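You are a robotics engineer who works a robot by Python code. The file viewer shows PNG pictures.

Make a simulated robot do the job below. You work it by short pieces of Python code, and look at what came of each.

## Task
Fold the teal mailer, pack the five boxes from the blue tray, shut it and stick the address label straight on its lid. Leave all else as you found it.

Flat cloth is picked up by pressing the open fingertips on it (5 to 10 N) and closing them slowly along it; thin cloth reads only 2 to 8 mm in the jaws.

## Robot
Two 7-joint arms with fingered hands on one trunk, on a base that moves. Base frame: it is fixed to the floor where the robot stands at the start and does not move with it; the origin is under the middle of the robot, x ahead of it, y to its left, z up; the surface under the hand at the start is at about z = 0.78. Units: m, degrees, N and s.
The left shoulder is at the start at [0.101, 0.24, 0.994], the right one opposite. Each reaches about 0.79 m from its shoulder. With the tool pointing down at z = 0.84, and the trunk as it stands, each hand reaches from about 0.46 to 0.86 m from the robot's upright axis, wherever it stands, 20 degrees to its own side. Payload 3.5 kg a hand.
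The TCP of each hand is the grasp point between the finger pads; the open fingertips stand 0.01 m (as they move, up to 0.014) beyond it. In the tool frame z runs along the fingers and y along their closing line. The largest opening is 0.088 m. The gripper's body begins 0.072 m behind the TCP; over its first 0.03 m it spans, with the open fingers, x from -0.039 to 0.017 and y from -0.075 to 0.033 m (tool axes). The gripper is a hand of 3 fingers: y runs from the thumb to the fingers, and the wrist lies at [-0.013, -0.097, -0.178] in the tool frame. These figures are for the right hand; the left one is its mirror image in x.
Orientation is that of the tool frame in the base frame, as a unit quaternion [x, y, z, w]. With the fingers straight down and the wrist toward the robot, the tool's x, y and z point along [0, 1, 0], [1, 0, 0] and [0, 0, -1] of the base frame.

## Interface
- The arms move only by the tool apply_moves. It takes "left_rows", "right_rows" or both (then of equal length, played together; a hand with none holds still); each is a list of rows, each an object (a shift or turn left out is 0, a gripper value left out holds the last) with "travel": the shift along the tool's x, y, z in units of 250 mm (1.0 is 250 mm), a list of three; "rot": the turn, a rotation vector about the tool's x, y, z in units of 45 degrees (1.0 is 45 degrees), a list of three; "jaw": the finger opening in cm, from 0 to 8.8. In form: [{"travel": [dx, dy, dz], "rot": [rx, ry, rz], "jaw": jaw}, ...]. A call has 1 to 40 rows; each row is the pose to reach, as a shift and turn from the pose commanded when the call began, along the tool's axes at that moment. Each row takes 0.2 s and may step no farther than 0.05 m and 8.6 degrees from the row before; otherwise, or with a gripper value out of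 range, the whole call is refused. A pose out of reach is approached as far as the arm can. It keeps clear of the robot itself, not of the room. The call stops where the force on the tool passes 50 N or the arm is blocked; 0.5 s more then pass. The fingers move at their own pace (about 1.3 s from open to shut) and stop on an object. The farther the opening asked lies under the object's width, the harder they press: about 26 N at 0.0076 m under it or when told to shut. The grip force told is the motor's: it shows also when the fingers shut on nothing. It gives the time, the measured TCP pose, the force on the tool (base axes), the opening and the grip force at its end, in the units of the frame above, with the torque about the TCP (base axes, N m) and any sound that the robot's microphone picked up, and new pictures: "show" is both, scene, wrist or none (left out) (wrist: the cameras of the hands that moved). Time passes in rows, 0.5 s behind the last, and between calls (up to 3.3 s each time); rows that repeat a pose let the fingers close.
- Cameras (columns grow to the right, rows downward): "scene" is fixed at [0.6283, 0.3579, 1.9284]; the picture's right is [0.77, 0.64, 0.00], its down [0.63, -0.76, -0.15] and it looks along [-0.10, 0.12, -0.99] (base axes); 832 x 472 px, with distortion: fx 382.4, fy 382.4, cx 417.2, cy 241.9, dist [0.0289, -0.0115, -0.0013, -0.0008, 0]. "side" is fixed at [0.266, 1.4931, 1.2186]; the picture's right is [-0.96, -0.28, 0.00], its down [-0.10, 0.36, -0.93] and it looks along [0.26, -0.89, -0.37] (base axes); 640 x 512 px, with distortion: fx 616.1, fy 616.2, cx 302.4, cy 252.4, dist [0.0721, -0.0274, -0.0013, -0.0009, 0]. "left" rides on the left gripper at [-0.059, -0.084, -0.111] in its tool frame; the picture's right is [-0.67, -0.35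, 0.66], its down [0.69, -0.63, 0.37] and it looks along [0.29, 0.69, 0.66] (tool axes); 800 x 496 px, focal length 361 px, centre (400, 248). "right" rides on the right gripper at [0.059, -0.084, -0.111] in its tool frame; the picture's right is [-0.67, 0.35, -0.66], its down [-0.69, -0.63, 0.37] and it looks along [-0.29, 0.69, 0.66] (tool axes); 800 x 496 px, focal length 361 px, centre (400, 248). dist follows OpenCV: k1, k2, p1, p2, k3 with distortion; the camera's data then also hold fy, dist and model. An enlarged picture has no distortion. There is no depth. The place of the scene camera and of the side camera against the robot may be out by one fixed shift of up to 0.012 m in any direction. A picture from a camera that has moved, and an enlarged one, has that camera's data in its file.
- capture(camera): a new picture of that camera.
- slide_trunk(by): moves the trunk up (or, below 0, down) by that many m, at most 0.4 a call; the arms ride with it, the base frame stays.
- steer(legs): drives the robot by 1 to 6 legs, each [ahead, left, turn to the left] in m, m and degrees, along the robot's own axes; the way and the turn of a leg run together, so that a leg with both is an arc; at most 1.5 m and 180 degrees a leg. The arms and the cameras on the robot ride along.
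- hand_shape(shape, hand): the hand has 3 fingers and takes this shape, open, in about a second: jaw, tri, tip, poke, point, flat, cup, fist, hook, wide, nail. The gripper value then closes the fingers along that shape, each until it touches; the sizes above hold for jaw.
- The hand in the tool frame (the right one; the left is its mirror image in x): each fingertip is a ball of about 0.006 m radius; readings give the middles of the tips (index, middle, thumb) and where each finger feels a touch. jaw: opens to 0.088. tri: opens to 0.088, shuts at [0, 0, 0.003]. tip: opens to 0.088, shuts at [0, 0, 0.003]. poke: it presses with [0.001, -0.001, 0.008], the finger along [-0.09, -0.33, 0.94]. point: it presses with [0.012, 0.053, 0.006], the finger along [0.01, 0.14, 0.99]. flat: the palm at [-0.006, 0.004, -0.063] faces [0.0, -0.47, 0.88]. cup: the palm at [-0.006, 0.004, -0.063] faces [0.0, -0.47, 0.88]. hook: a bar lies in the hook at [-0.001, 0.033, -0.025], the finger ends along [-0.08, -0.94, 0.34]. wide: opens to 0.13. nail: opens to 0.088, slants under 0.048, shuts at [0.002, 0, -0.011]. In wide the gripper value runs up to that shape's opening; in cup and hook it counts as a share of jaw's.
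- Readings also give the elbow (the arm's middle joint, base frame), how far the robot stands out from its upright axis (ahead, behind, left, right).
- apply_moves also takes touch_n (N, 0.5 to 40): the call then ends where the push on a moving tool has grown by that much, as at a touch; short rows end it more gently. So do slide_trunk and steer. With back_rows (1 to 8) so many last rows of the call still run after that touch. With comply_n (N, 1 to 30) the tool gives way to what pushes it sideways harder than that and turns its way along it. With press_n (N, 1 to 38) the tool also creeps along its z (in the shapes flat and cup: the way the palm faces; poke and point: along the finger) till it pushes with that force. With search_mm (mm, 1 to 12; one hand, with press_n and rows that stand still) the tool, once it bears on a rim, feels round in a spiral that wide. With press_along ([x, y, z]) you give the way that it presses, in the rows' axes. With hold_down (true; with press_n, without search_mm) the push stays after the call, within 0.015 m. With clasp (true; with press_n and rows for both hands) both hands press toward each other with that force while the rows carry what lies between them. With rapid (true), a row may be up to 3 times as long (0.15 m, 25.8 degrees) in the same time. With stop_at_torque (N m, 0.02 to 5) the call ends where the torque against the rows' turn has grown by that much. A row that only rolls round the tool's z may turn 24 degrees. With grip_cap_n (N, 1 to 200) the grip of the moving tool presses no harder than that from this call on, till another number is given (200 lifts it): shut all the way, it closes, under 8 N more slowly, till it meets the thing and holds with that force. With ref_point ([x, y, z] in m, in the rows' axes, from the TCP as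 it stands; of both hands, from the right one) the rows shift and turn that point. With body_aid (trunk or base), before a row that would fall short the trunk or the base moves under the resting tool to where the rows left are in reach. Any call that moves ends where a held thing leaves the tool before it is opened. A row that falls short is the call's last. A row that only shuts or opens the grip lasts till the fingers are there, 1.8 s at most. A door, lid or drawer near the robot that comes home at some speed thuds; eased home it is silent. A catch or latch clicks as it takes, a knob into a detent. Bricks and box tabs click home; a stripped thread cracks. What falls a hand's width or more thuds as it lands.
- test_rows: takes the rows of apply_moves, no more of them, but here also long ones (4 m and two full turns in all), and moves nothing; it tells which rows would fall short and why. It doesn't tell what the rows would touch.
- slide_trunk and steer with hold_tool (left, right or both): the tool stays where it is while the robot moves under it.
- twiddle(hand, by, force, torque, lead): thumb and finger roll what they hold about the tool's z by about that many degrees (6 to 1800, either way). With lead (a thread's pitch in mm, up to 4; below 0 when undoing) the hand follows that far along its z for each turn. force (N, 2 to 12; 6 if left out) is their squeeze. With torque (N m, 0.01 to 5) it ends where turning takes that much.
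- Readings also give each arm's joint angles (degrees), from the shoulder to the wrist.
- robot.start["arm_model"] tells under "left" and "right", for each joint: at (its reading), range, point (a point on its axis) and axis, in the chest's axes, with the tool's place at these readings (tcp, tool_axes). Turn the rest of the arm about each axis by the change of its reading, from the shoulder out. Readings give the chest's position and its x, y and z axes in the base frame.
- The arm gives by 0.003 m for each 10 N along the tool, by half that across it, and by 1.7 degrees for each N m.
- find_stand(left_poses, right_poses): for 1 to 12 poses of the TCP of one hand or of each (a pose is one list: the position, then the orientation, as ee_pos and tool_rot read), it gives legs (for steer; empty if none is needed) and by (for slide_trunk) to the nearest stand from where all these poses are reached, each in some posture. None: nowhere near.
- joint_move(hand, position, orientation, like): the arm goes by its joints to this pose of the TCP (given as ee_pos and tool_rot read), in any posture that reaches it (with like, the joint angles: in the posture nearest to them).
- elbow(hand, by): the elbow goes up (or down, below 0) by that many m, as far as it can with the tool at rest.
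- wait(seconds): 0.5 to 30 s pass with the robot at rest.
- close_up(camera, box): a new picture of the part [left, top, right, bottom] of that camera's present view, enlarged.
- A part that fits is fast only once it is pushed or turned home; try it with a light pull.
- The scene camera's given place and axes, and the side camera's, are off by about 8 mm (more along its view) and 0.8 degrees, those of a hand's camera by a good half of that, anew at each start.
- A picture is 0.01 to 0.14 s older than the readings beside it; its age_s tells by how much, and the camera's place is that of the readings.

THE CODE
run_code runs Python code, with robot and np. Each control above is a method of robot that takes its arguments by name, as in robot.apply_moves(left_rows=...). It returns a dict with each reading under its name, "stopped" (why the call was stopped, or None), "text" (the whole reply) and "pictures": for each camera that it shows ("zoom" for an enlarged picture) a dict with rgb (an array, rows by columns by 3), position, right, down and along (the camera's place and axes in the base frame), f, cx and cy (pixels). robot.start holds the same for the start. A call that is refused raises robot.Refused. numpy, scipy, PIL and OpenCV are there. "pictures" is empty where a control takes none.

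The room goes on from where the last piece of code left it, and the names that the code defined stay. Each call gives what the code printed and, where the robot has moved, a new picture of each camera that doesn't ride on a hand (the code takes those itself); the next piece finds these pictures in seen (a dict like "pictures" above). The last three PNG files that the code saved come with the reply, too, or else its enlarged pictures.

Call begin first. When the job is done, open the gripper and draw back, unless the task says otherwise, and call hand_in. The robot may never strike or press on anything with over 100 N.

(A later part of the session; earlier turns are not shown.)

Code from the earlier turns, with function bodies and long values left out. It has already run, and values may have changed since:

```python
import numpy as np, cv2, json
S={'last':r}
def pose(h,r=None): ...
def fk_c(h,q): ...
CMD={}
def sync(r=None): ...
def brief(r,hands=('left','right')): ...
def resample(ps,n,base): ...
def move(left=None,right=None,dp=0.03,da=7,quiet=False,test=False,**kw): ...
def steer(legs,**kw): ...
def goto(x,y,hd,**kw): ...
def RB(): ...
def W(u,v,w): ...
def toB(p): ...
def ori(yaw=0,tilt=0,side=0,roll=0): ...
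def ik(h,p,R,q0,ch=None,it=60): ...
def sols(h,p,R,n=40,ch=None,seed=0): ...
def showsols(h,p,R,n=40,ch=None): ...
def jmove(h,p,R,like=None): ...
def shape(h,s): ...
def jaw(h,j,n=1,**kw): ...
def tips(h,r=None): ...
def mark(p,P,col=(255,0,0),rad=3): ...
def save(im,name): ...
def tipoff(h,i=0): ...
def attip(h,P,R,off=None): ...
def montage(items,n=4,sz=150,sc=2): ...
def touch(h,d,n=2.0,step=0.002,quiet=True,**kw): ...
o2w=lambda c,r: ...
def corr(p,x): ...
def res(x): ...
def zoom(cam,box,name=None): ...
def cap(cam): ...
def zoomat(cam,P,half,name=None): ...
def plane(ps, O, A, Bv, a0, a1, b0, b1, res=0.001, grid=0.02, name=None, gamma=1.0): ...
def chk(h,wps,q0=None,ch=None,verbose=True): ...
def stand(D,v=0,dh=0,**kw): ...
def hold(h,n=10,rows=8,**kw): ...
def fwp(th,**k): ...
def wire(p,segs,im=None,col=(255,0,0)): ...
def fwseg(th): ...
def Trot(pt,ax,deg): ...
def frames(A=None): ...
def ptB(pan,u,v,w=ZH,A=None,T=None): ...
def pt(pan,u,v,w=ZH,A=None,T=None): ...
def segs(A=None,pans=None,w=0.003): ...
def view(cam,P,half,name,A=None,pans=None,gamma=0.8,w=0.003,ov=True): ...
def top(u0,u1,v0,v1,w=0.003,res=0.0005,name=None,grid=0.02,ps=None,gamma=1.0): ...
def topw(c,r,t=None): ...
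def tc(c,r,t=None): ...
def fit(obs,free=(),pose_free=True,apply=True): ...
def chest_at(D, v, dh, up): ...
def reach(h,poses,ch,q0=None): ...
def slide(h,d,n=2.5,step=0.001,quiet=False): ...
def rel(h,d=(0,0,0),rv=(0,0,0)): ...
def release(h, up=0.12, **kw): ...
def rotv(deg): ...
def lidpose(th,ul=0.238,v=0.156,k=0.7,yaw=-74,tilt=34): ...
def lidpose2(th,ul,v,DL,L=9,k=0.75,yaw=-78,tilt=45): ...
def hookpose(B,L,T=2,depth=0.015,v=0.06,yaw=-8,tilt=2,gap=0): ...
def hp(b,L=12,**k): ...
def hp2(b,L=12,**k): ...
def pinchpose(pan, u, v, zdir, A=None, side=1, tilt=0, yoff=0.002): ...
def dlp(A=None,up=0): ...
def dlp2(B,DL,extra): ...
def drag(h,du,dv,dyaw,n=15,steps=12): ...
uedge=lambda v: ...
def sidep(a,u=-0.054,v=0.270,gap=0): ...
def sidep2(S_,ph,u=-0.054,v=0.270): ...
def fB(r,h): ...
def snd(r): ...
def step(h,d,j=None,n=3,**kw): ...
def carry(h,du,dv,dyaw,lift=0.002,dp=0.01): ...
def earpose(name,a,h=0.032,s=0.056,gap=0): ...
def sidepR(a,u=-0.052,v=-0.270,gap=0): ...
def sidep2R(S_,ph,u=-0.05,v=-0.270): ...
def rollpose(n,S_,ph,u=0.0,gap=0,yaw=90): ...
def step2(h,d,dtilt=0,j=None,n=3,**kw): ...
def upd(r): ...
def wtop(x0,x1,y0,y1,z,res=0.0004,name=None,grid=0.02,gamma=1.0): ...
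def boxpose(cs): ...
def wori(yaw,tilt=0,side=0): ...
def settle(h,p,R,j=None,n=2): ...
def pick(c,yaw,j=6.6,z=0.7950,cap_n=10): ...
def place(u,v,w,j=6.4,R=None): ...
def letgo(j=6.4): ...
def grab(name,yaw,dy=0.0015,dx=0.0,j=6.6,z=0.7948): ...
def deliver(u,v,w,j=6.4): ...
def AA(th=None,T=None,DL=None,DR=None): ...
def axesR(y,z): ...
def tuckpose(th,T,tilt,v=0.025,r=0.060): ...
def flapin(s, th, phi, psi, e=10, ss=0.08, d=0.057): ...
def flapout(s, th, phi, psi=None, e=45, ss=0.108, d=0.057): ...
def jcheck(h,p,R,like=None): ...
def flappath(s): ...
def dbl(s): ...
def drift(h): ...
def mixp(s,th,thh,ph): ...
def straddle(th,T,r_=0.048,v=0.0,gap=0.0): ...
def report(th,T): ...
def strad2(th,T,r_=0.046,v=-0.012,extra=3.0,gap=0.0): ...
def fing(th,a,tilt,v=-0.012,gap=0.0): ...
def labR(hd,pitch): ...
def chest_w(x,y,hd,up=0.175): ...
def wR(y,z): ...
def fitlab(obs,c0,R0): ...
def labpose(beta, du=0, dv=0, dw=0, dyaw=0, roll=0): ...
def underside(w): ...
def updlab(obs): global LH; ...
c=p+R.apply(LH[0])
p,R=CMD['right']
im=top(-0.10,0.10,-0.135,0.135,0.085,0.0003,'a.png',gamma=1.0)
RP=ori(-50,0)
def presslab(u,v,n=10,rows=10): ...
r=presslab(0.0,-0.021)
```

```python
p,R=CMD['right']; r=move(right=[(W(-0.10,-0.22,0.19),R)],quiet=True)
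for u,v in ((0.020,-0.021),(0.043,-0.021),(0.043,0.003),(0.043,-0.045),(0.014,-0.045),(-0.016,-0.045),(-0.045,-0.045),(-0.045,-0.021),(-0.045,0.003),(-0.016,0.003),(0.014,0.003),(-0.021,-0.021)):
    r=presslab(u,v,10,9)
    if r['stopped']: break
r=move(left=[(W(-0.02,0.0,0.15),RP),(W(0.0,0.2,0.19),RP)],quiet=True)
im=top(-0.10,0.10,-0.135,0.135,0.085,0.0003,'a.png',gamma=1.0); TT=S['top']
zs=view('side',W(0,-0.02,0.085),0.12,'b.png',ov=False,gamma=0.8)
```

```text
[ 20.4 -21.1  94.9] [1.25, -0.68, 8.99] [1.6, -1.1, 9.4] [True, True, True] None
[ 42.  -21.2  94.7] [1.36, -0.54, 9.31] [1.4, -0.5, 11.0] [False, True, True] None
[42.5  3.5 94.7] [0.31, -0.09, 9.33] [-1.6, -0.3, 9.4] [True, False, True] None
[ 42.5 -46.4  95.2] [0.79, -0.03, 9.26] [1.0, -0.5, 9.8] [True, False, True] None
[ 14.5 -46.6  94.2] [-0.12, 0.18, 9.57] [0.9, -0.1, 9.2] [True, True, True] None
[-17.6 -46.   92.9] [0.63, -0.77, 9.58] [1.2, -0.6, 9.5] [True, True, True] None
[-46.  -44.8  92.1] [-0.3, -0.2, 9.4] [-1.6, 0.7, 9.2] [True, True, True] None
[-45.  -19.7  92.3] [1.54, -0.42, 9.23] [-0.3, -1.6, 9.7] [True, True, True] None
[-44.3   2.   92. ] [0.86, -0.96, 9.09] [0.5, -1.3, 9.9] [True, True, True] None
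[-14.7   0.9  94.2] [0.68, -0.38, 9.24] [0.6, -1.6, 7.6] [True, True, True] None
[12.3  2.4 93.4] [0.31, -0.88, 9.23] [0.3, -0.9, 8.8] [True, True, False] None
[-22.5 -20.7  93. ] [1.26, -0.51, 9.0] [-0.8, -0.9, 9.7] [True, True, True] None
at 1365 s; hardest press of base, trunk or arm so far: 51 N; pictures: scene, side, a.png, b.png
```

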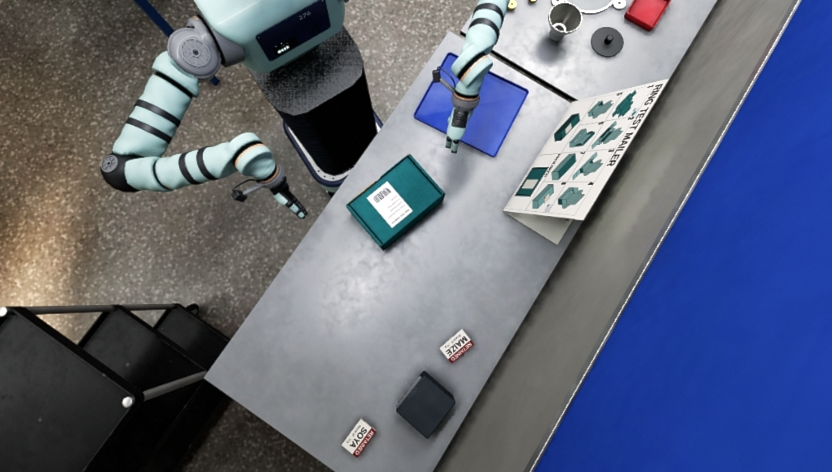

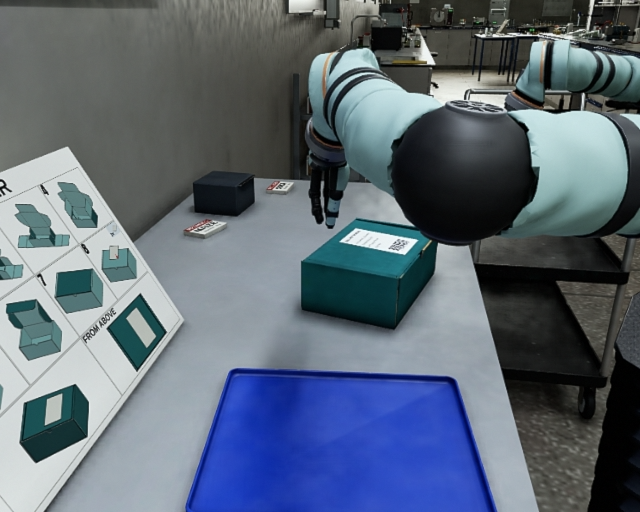

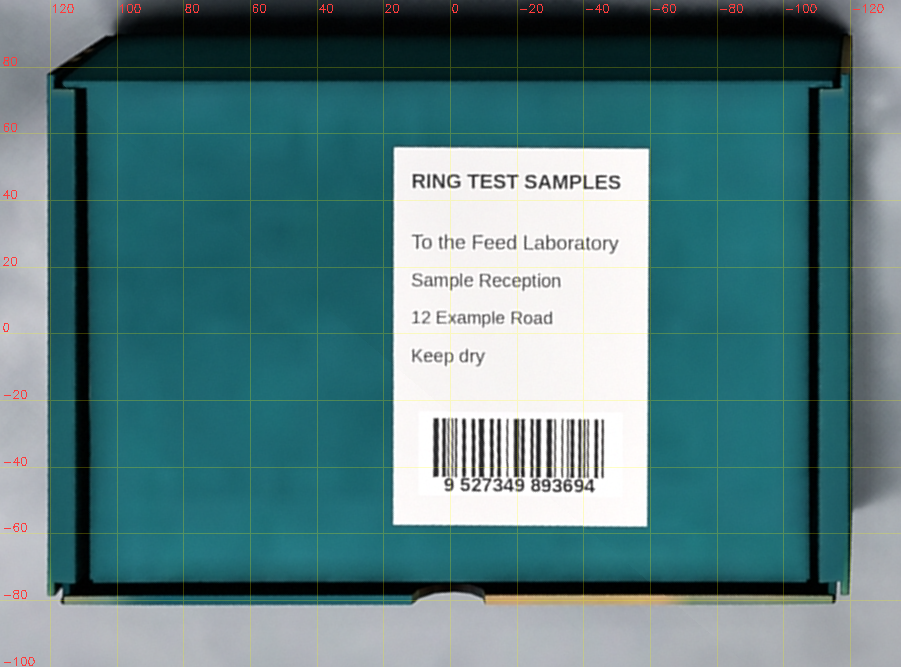

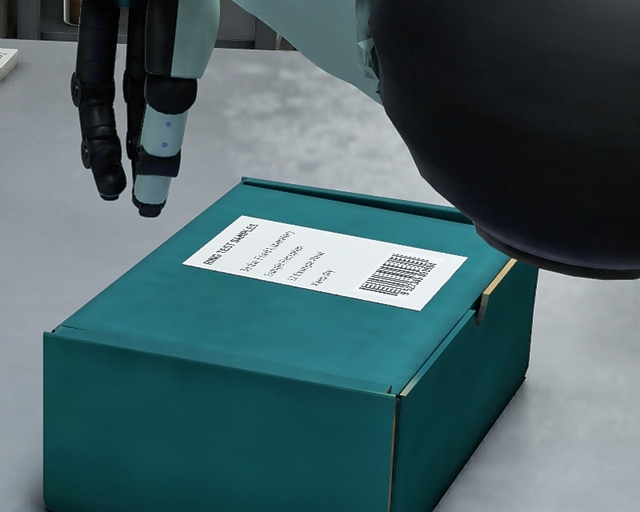

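```python
im0=im.copy()
RT=ori(-20,35)
r=move(left=[(W(-0.01,0.08,0.17),RT)],quiet=True)
shape('left','poke'); r=upd(robot.wait(seconds=1.5)); tl=np.array(r['left_fingertips']); print(tl); print([(toB(t)*1000).round(1) for t in tips('left')])
i=int(np.argmin([t[2] for t in tips('left')])); off=tl[i]; print(i)
tp_=lambda u,v,w:(W(u,v,w)-RT.apply(off),RT)
r=move(left=[tp_(0.0,-0.021,0.115)],quiet=True); settle('left',*tp_(0.0,-0.021,0.104))
view('side',W(-0.03,-0.02,0.11),0.11,'b.png',ov=False,gamma=0.8)
view('right',W(-0.03,-0.02,0.11),0.12,'a.png',ov=False,gamma=0.8)
```

```text
[[-0.0018  0.0006  0.0021]
 [ 0.0071 -0.004  -0.0406]
 [-0.0044 -0.0011 -0.0339]]
[array([ -8.8,  77.9, 168.2]), array([-32.3,  96. , 200.6]), array([-30.4,  83.1, 196.8])]
0
at 1373 s; hardest press of base, trunk or arm so far: 51 N; pictures: scene, side, b.png, a.png
```

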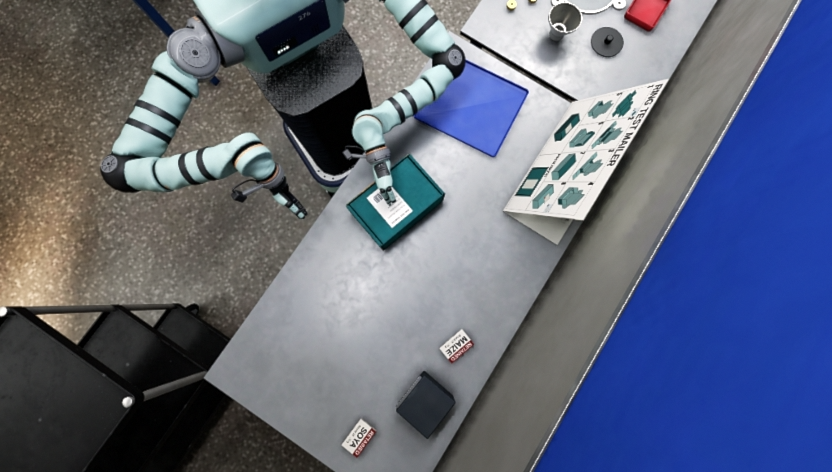

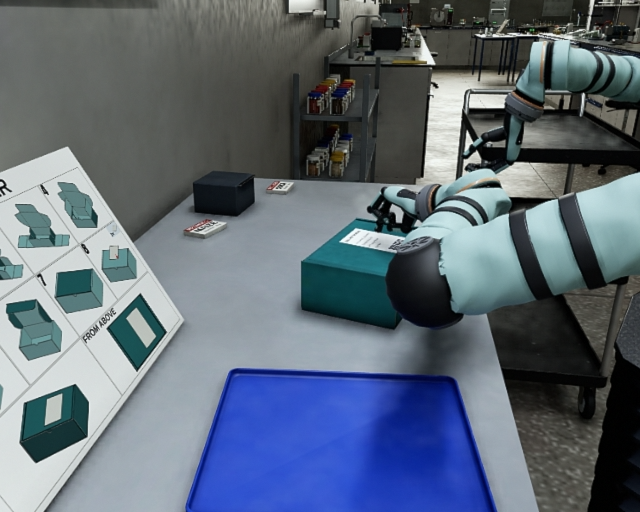

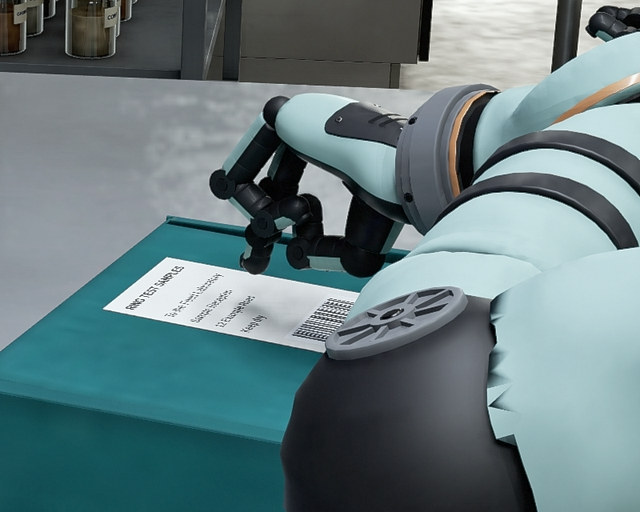

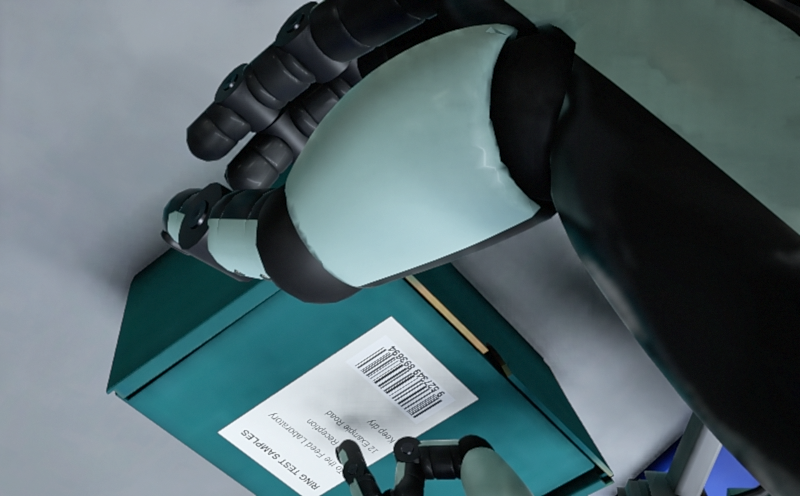

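```python
r=touch('left',[0,0,-0.016],1.5,step=0.001); print(r['stopped'],r.get('left_touch'),(toB(tips('left')[0])*1000).round(1))
dn=[float(x) for x in pose('left')[1].inv().apply([0,0,-1])]
r=upd(robot.apply_moves(left_rows=[{}]*6,press_n=3,press_along=dn)); print(r.get('left_mean force'),r.get('left_touch')); CMD['left']=pose('left')
d=pose('left')[1].inv().apply(RB().apply([0,0.004,0]))/0.25
rows=[{'travel':[float(x) for x in d*min(1,(k+1)/5)]} for k in range(8)]
r=upd(robot.apply_moves(left_rows=rows,press_n=3,press_along=dn)); print(RB().inv().apply(r.get('left_mean force')).round(2),r.get('left_touch'),(toB(tips('left')[0])*1000).round(1))
release('left',0.06)
r=move(left=[(W(-0.03,0.2,0.21),ori(-20,10))],quiet=True); shape('left','jaw')
im=top(-0.10,0.10,-0.135,0.135,0.085,0.0003,'a.png',gamma=1.0)
```

```text
stopped in row 16 (left hand): the force on the tool changed by as much as was asked; the commanded pose now lies on the row's line, as far along as the tool got [[-0.0024, -0.0018, 0.007], None, None] [  0.5 -21.3  87.8]
[-0.62, -0.27, 2.37] [[-0.0017, -0.0011, 0.0054], None, None]
[ 0.75 -1.24  3.44] [[-0.0043, 0.0011, 0.0077], None, None] [  0.7 -16.   89.1]
at 1386 s; hardest press of base, trunk or arm so far: 51 N; pictures: scene, side, a.png
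```

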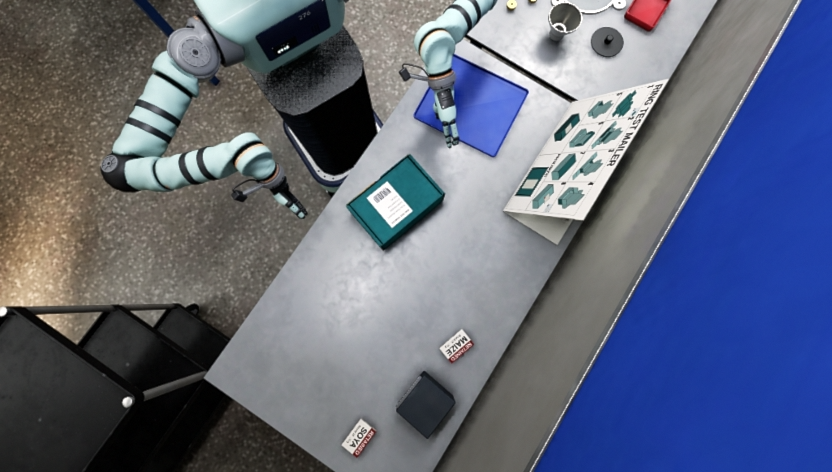

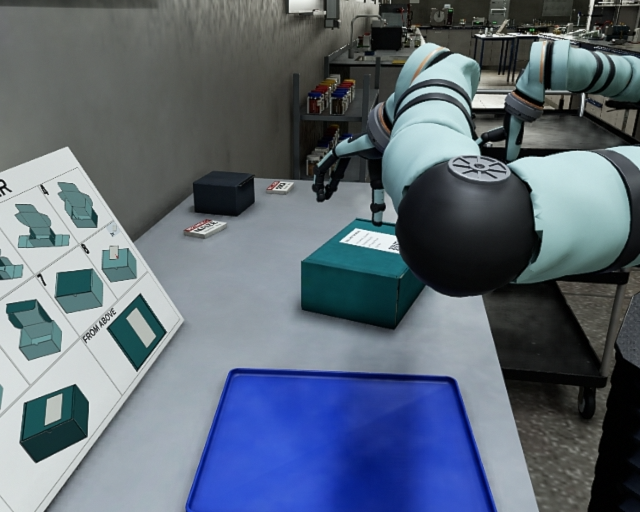

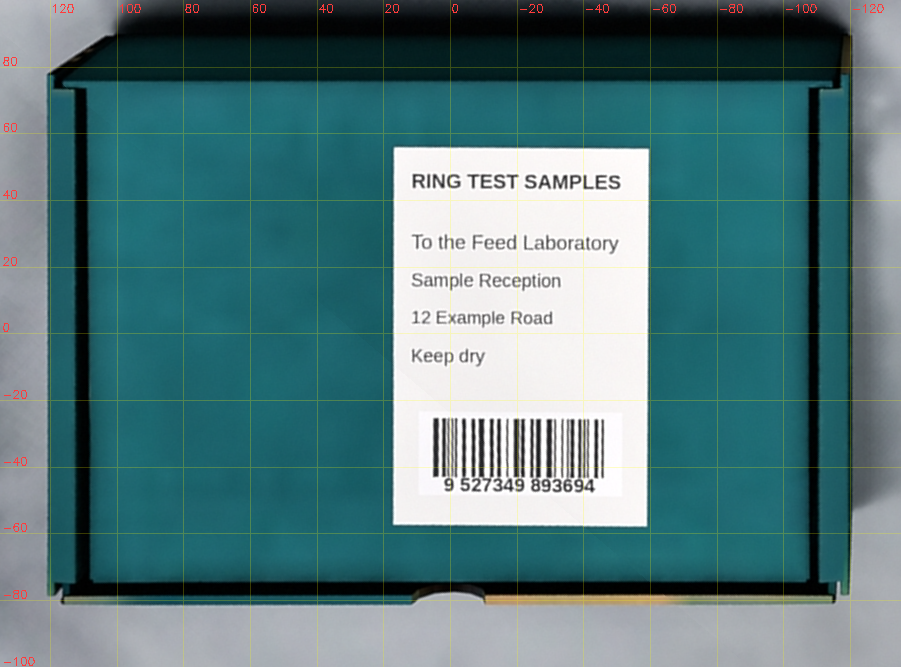

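```python
RT=ori(-20,10)
shape('left','poke'); r=upd(robot.wait(seconds=1.5)); off=np.array(r['left_fingertips'])[0]
tp_=lambda u,v,w:(W(u,v,w)-RT.apply(off),RT)
r=move(left=[tp_(0.0,0.05,0.16)],quiet=True)
for k,v in enumerate((-0.012,-0.030,-0.049,0.007)):
    u0,u1=(0.047,-0.049) if k%2==0 else (-0.049,0.047)
    r=move(left=[tp_(u0,v,0.106)],quiet=True); settle('left',*tp_(u0,v,0.100),n=1)
    r=touch('left',[0,0,-0.014],1.5,step=0.002)
    dn=[float(x) for x in pose('left')[1].inv().apply([0,0,-1])]
    d=pose('left')[1].inv().apply(RB().apply([u1-u0,0,0]))/0.25
    rows=[{}]*6+[{'travel':[float(x) for x in d*min(1,(j+1)/24)]} for j in range(27)]
    r=upd(robot.apply_moves(left_rows=rows,press_n=10,press_along=dn)); print(RB().inv().apply(r.get('left_mean force')).round(2),(toB(tips('left')[0])*1000).round(1),r['stopped'])
    CMD['left']=pose('left'); p,R=CMD['left']; r2=move(left=(p+[0,0,0.018],R),dp=0.004,quiet=True); CMD['left']=pose('left')
    if r['stopped']: break
r=move(left=[(W(0.0,0.03,0.16),RT),(W(-0.06,0.22,0.22),ori(-15,5))],quiet=True); shape('left','jaw')
im=top(-0.10,0.10,-0.135,0.135,0.085,0.0003,'a.png',gamma=1.0)
```

```text
[2.99 0.2  9.17] [-45.6 -11.3  87.7] None
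[-4.21  0.77 10.01] [ 44.7 -29.4  89.8] None
[ 3.62  0.87 10.09] [-44.4 -45.7  87.1] None
[-3.25 -0.41  9.71] [44.5  7.8 92.1] None
!! off left [ 0.0027  0.0001 -0.0066] 0.4
at 1443 s; hardest press of base, trunk or arm so far: 51 N; pictures: scene, side, a.png
```

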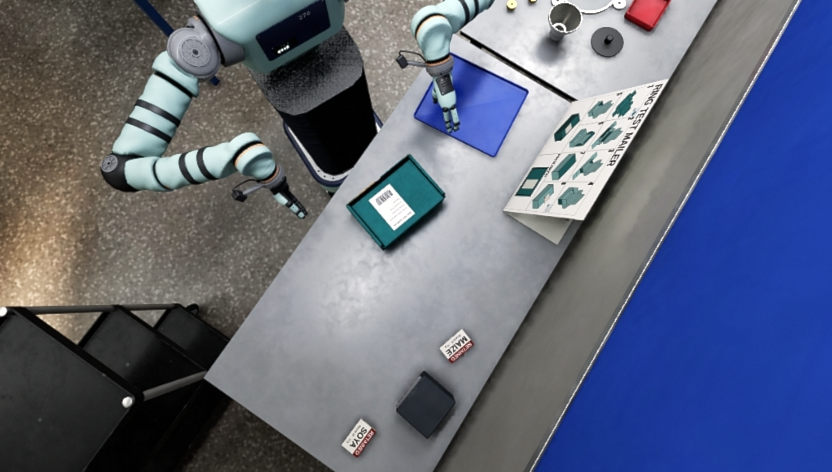

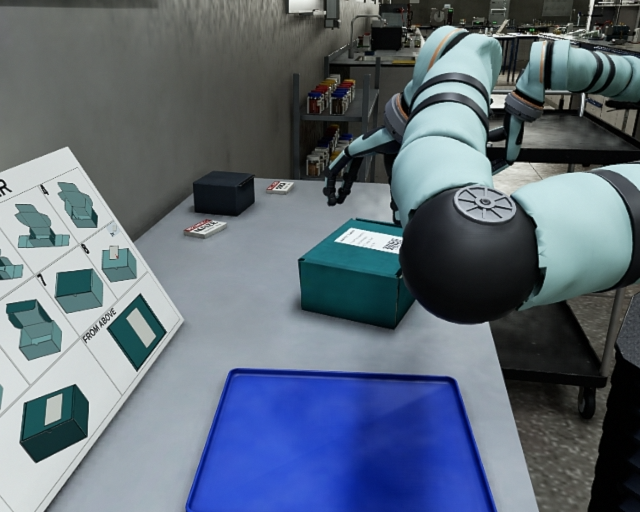

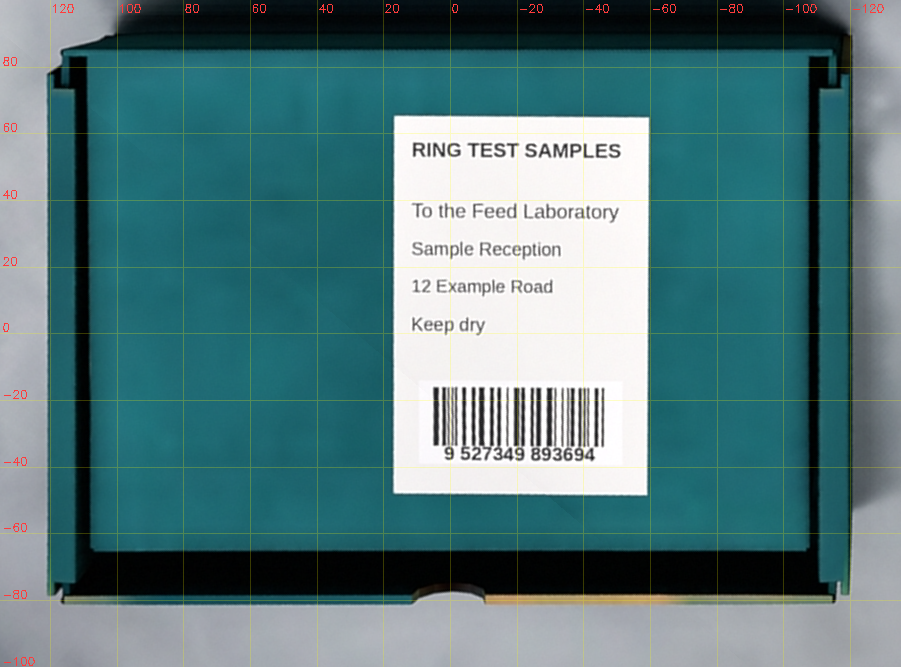

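```python
shape('left','poke'); r=upd(robot.wait(seconds=1.5)); sync()
r=move(left=[tp_(0.0,0.05,0.16),tp_(0.02,0.0,0.106)],quiet=True); settle('left',*tp_(0.02,0.0,0.100),n=1)
r=touch('left',[0,0,-0.014],1.5,step=0.002)
dn=[float(x) for x in pose('left')[1].inv().apply([0,0,-1])]
d=pose('left')[1].inv().apply(RB().apply([-0.045,0,0]))/0.25
rows=[{}]*6+[{'travel':[float(x) for x in d*min(1,(j+1)/20)]} for j in range(23)]
r=upd(robot.apply_moves(left_rows=rows,press_n=10,press_along=dn)); print(RB().inv().apply(r.get('left_mean force')).round(2),(toB(tips('left')[0])*1000).round(1),r['stopped'])
CMD['left']=pose('left'); p,R=CMD['left']; r2=move(left=(p+RB().apply([-0.001,0,0.02]),R),dp=0.004,quiet=True); CMD['left']=pose('left')
r=move(left=[(W(-0.02,0.03,0.16),RT),(W(-0.06,0.22,0.22),ori(-15,5))],quiet=True); shape('left','jaw')
im=top(-0.10,0.10,-0.135,0.135,0.085,0.0003,'a.png',gamma=1.0)
```

```text
[ 3.95  0.24 10.22] [-20.7   0.3  89.8] None
at 1465 s; hardest press of base, trunk or arm so far: 51 N; pictures: scene, side, a.png
```

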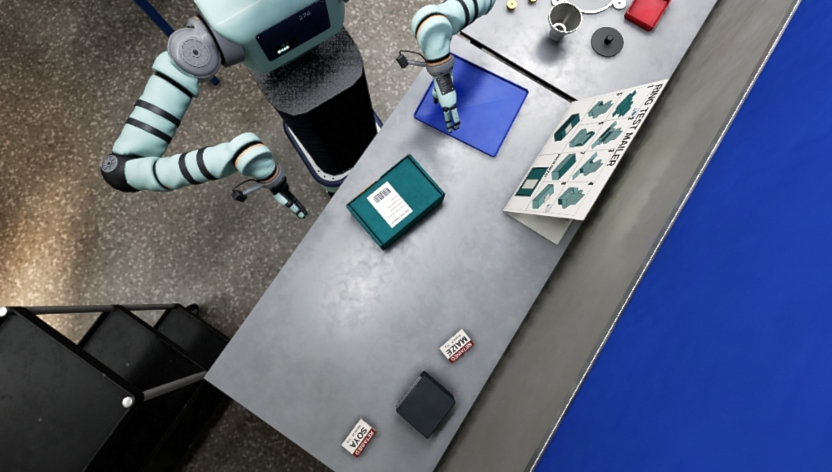

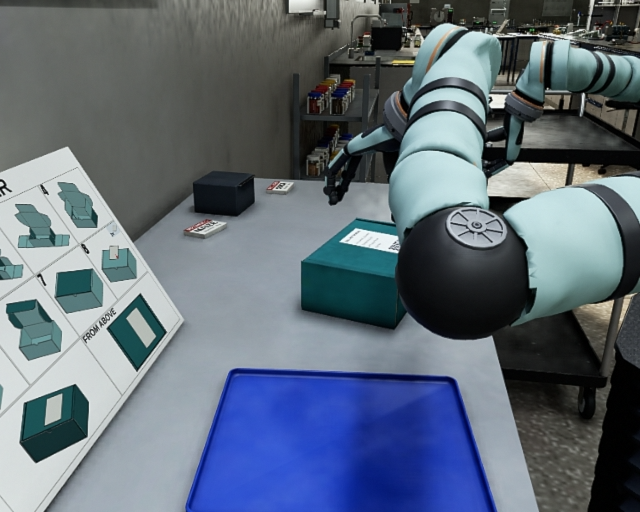

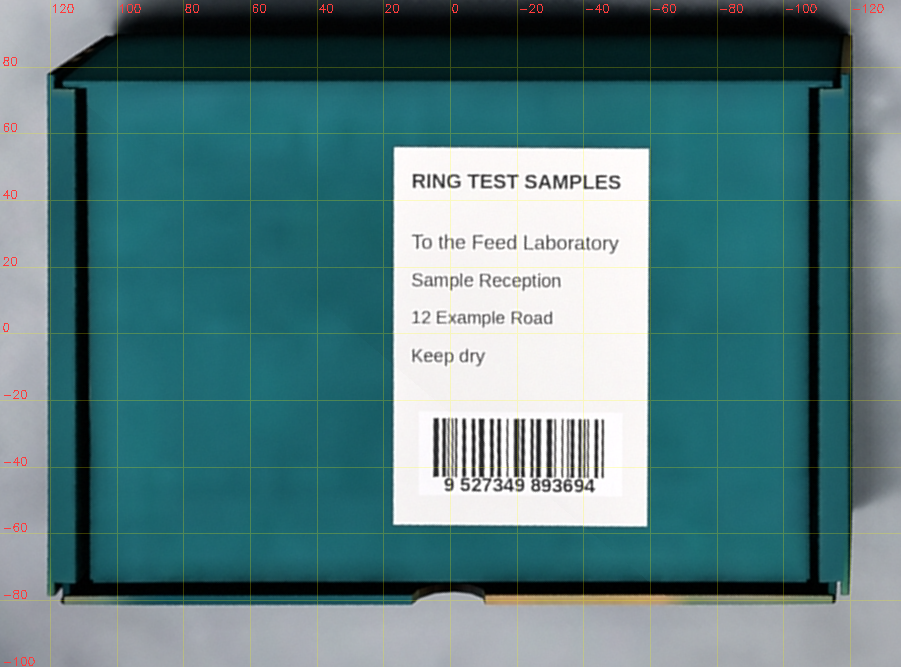

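```python
sync()
wl=[(W(-0.13,0.33,0.27),ori(-15,5),8.8)]; p,R=CMD['right']; wr=[(W(-0.12,-0.28,0.25),R,8.8)]
t=move(left=wl,right=wr,test=True)
if 'every row' in t['text']: r=move(left=wl,right=wr,grip_cap_n=200)
r=upd(robot.elbow(hand='left',by=0.10))
r=upd(robot.wait(seconds=20)); brief(r)
im=top(-0.10,0.10,-0.135,0.135,0.085,0.0003,'a.png',gamma=1.0)
view('side',W(0,0,0.05),0.14,'b.png',ov=False,gamma=0.7)
a=robot.start['pictures']['scene']['rgb']; b=cap('scene')['rgb']; save(np.vstack([a,b]),'c.png')
```

```text
every row is in reach
left fingertips at the last pose, as now bent (base frame): [[0.379, 0.857, 1.052], [0.385, 0.869, 1.05], [0.292, 0.902, 1.045]]
right fingertips at the last pose, as now bent (base frame): [[0.246, 0.275, 1.019], [0.248, 0.289, 1.019], [0.254, 0.278, 1.039]]
left: p=[0.337, 0.8822, 1.0497] F=[-1.4, -0.1, 0.1] w=0.0828 g=0.1 q=[24.9, 86.6, 24.1, 138.0, 117.1, -106.6, 80.3]
right: p=[0.2473, 0.2792, 1.0308] F=[-0.2, -0.6, 0.5] w=0.0802 g=0.2 q=[65.4, 93.1, -31.6, 126.6, 119.8, -98.5, -103.2]
  > left joints allow a turn about the tool's z of: [80.0, -80.0]
  > right joints allow a turn about the tool's z of: [70.0, -80.0]
left: p=[0.337, 0.8823, 1.0497] F=[0.0, 0.4, -0.4] w=0.0828 g=0.1 q=[-40.6, 103.3, 75.4, 135.1, 108.1, -76.5, 69.4]
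right: p=[0.2472, 0.2791, 1.0306] F=[-0.8, -0.8, 0.6] w=0.0802 g=0.1 q=[64.3, 92.5, -30.9, 126.5, 119.4, -98.9, -103.0]
  > left_mean force: [-0.01, 0.0, 0.02]
  > right_mean force: [-0.05, 0.0, -0.05]
at 1490 s; hardest press of base, trunk or arm so far: 51 N; pictures: scene, side, a.png, b.png, c.png
```

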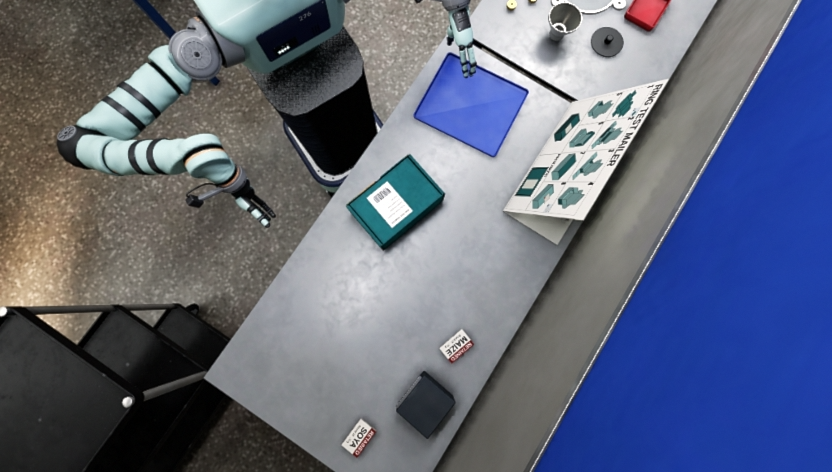

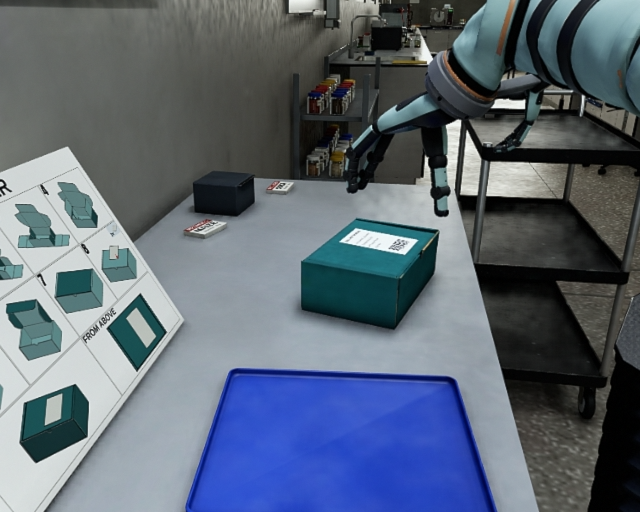

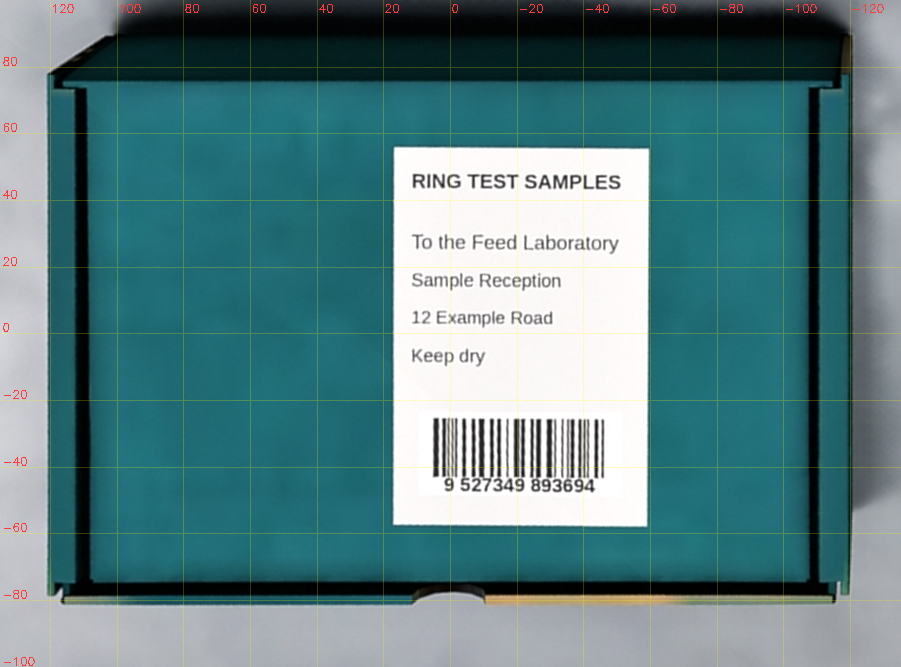

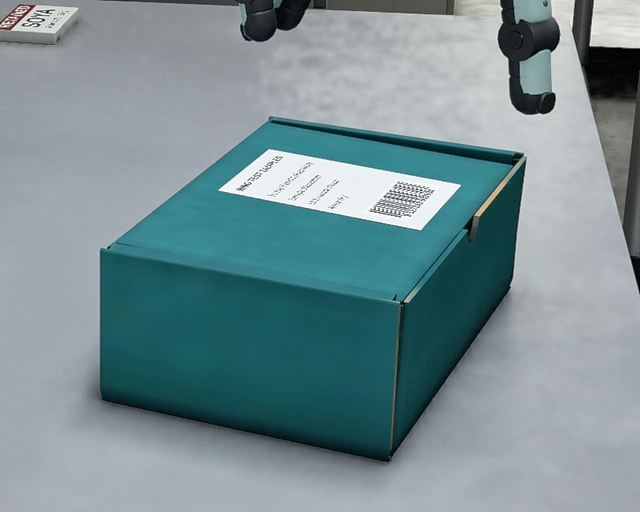

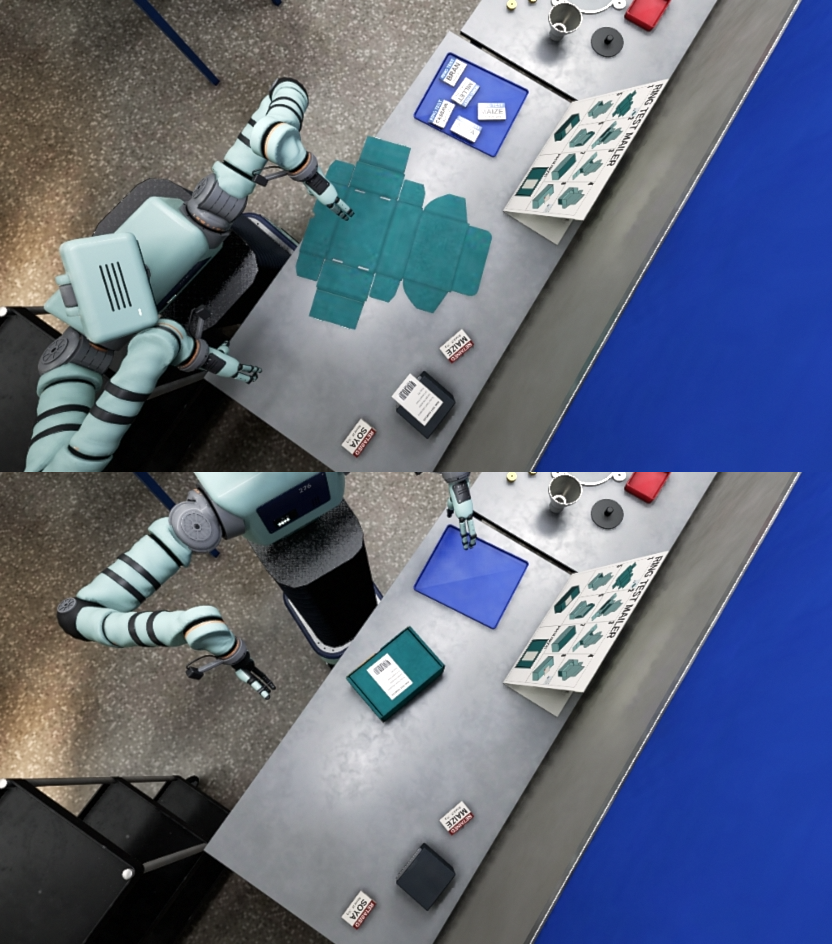

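Request:
hand_in()

```text
Handed in.
```

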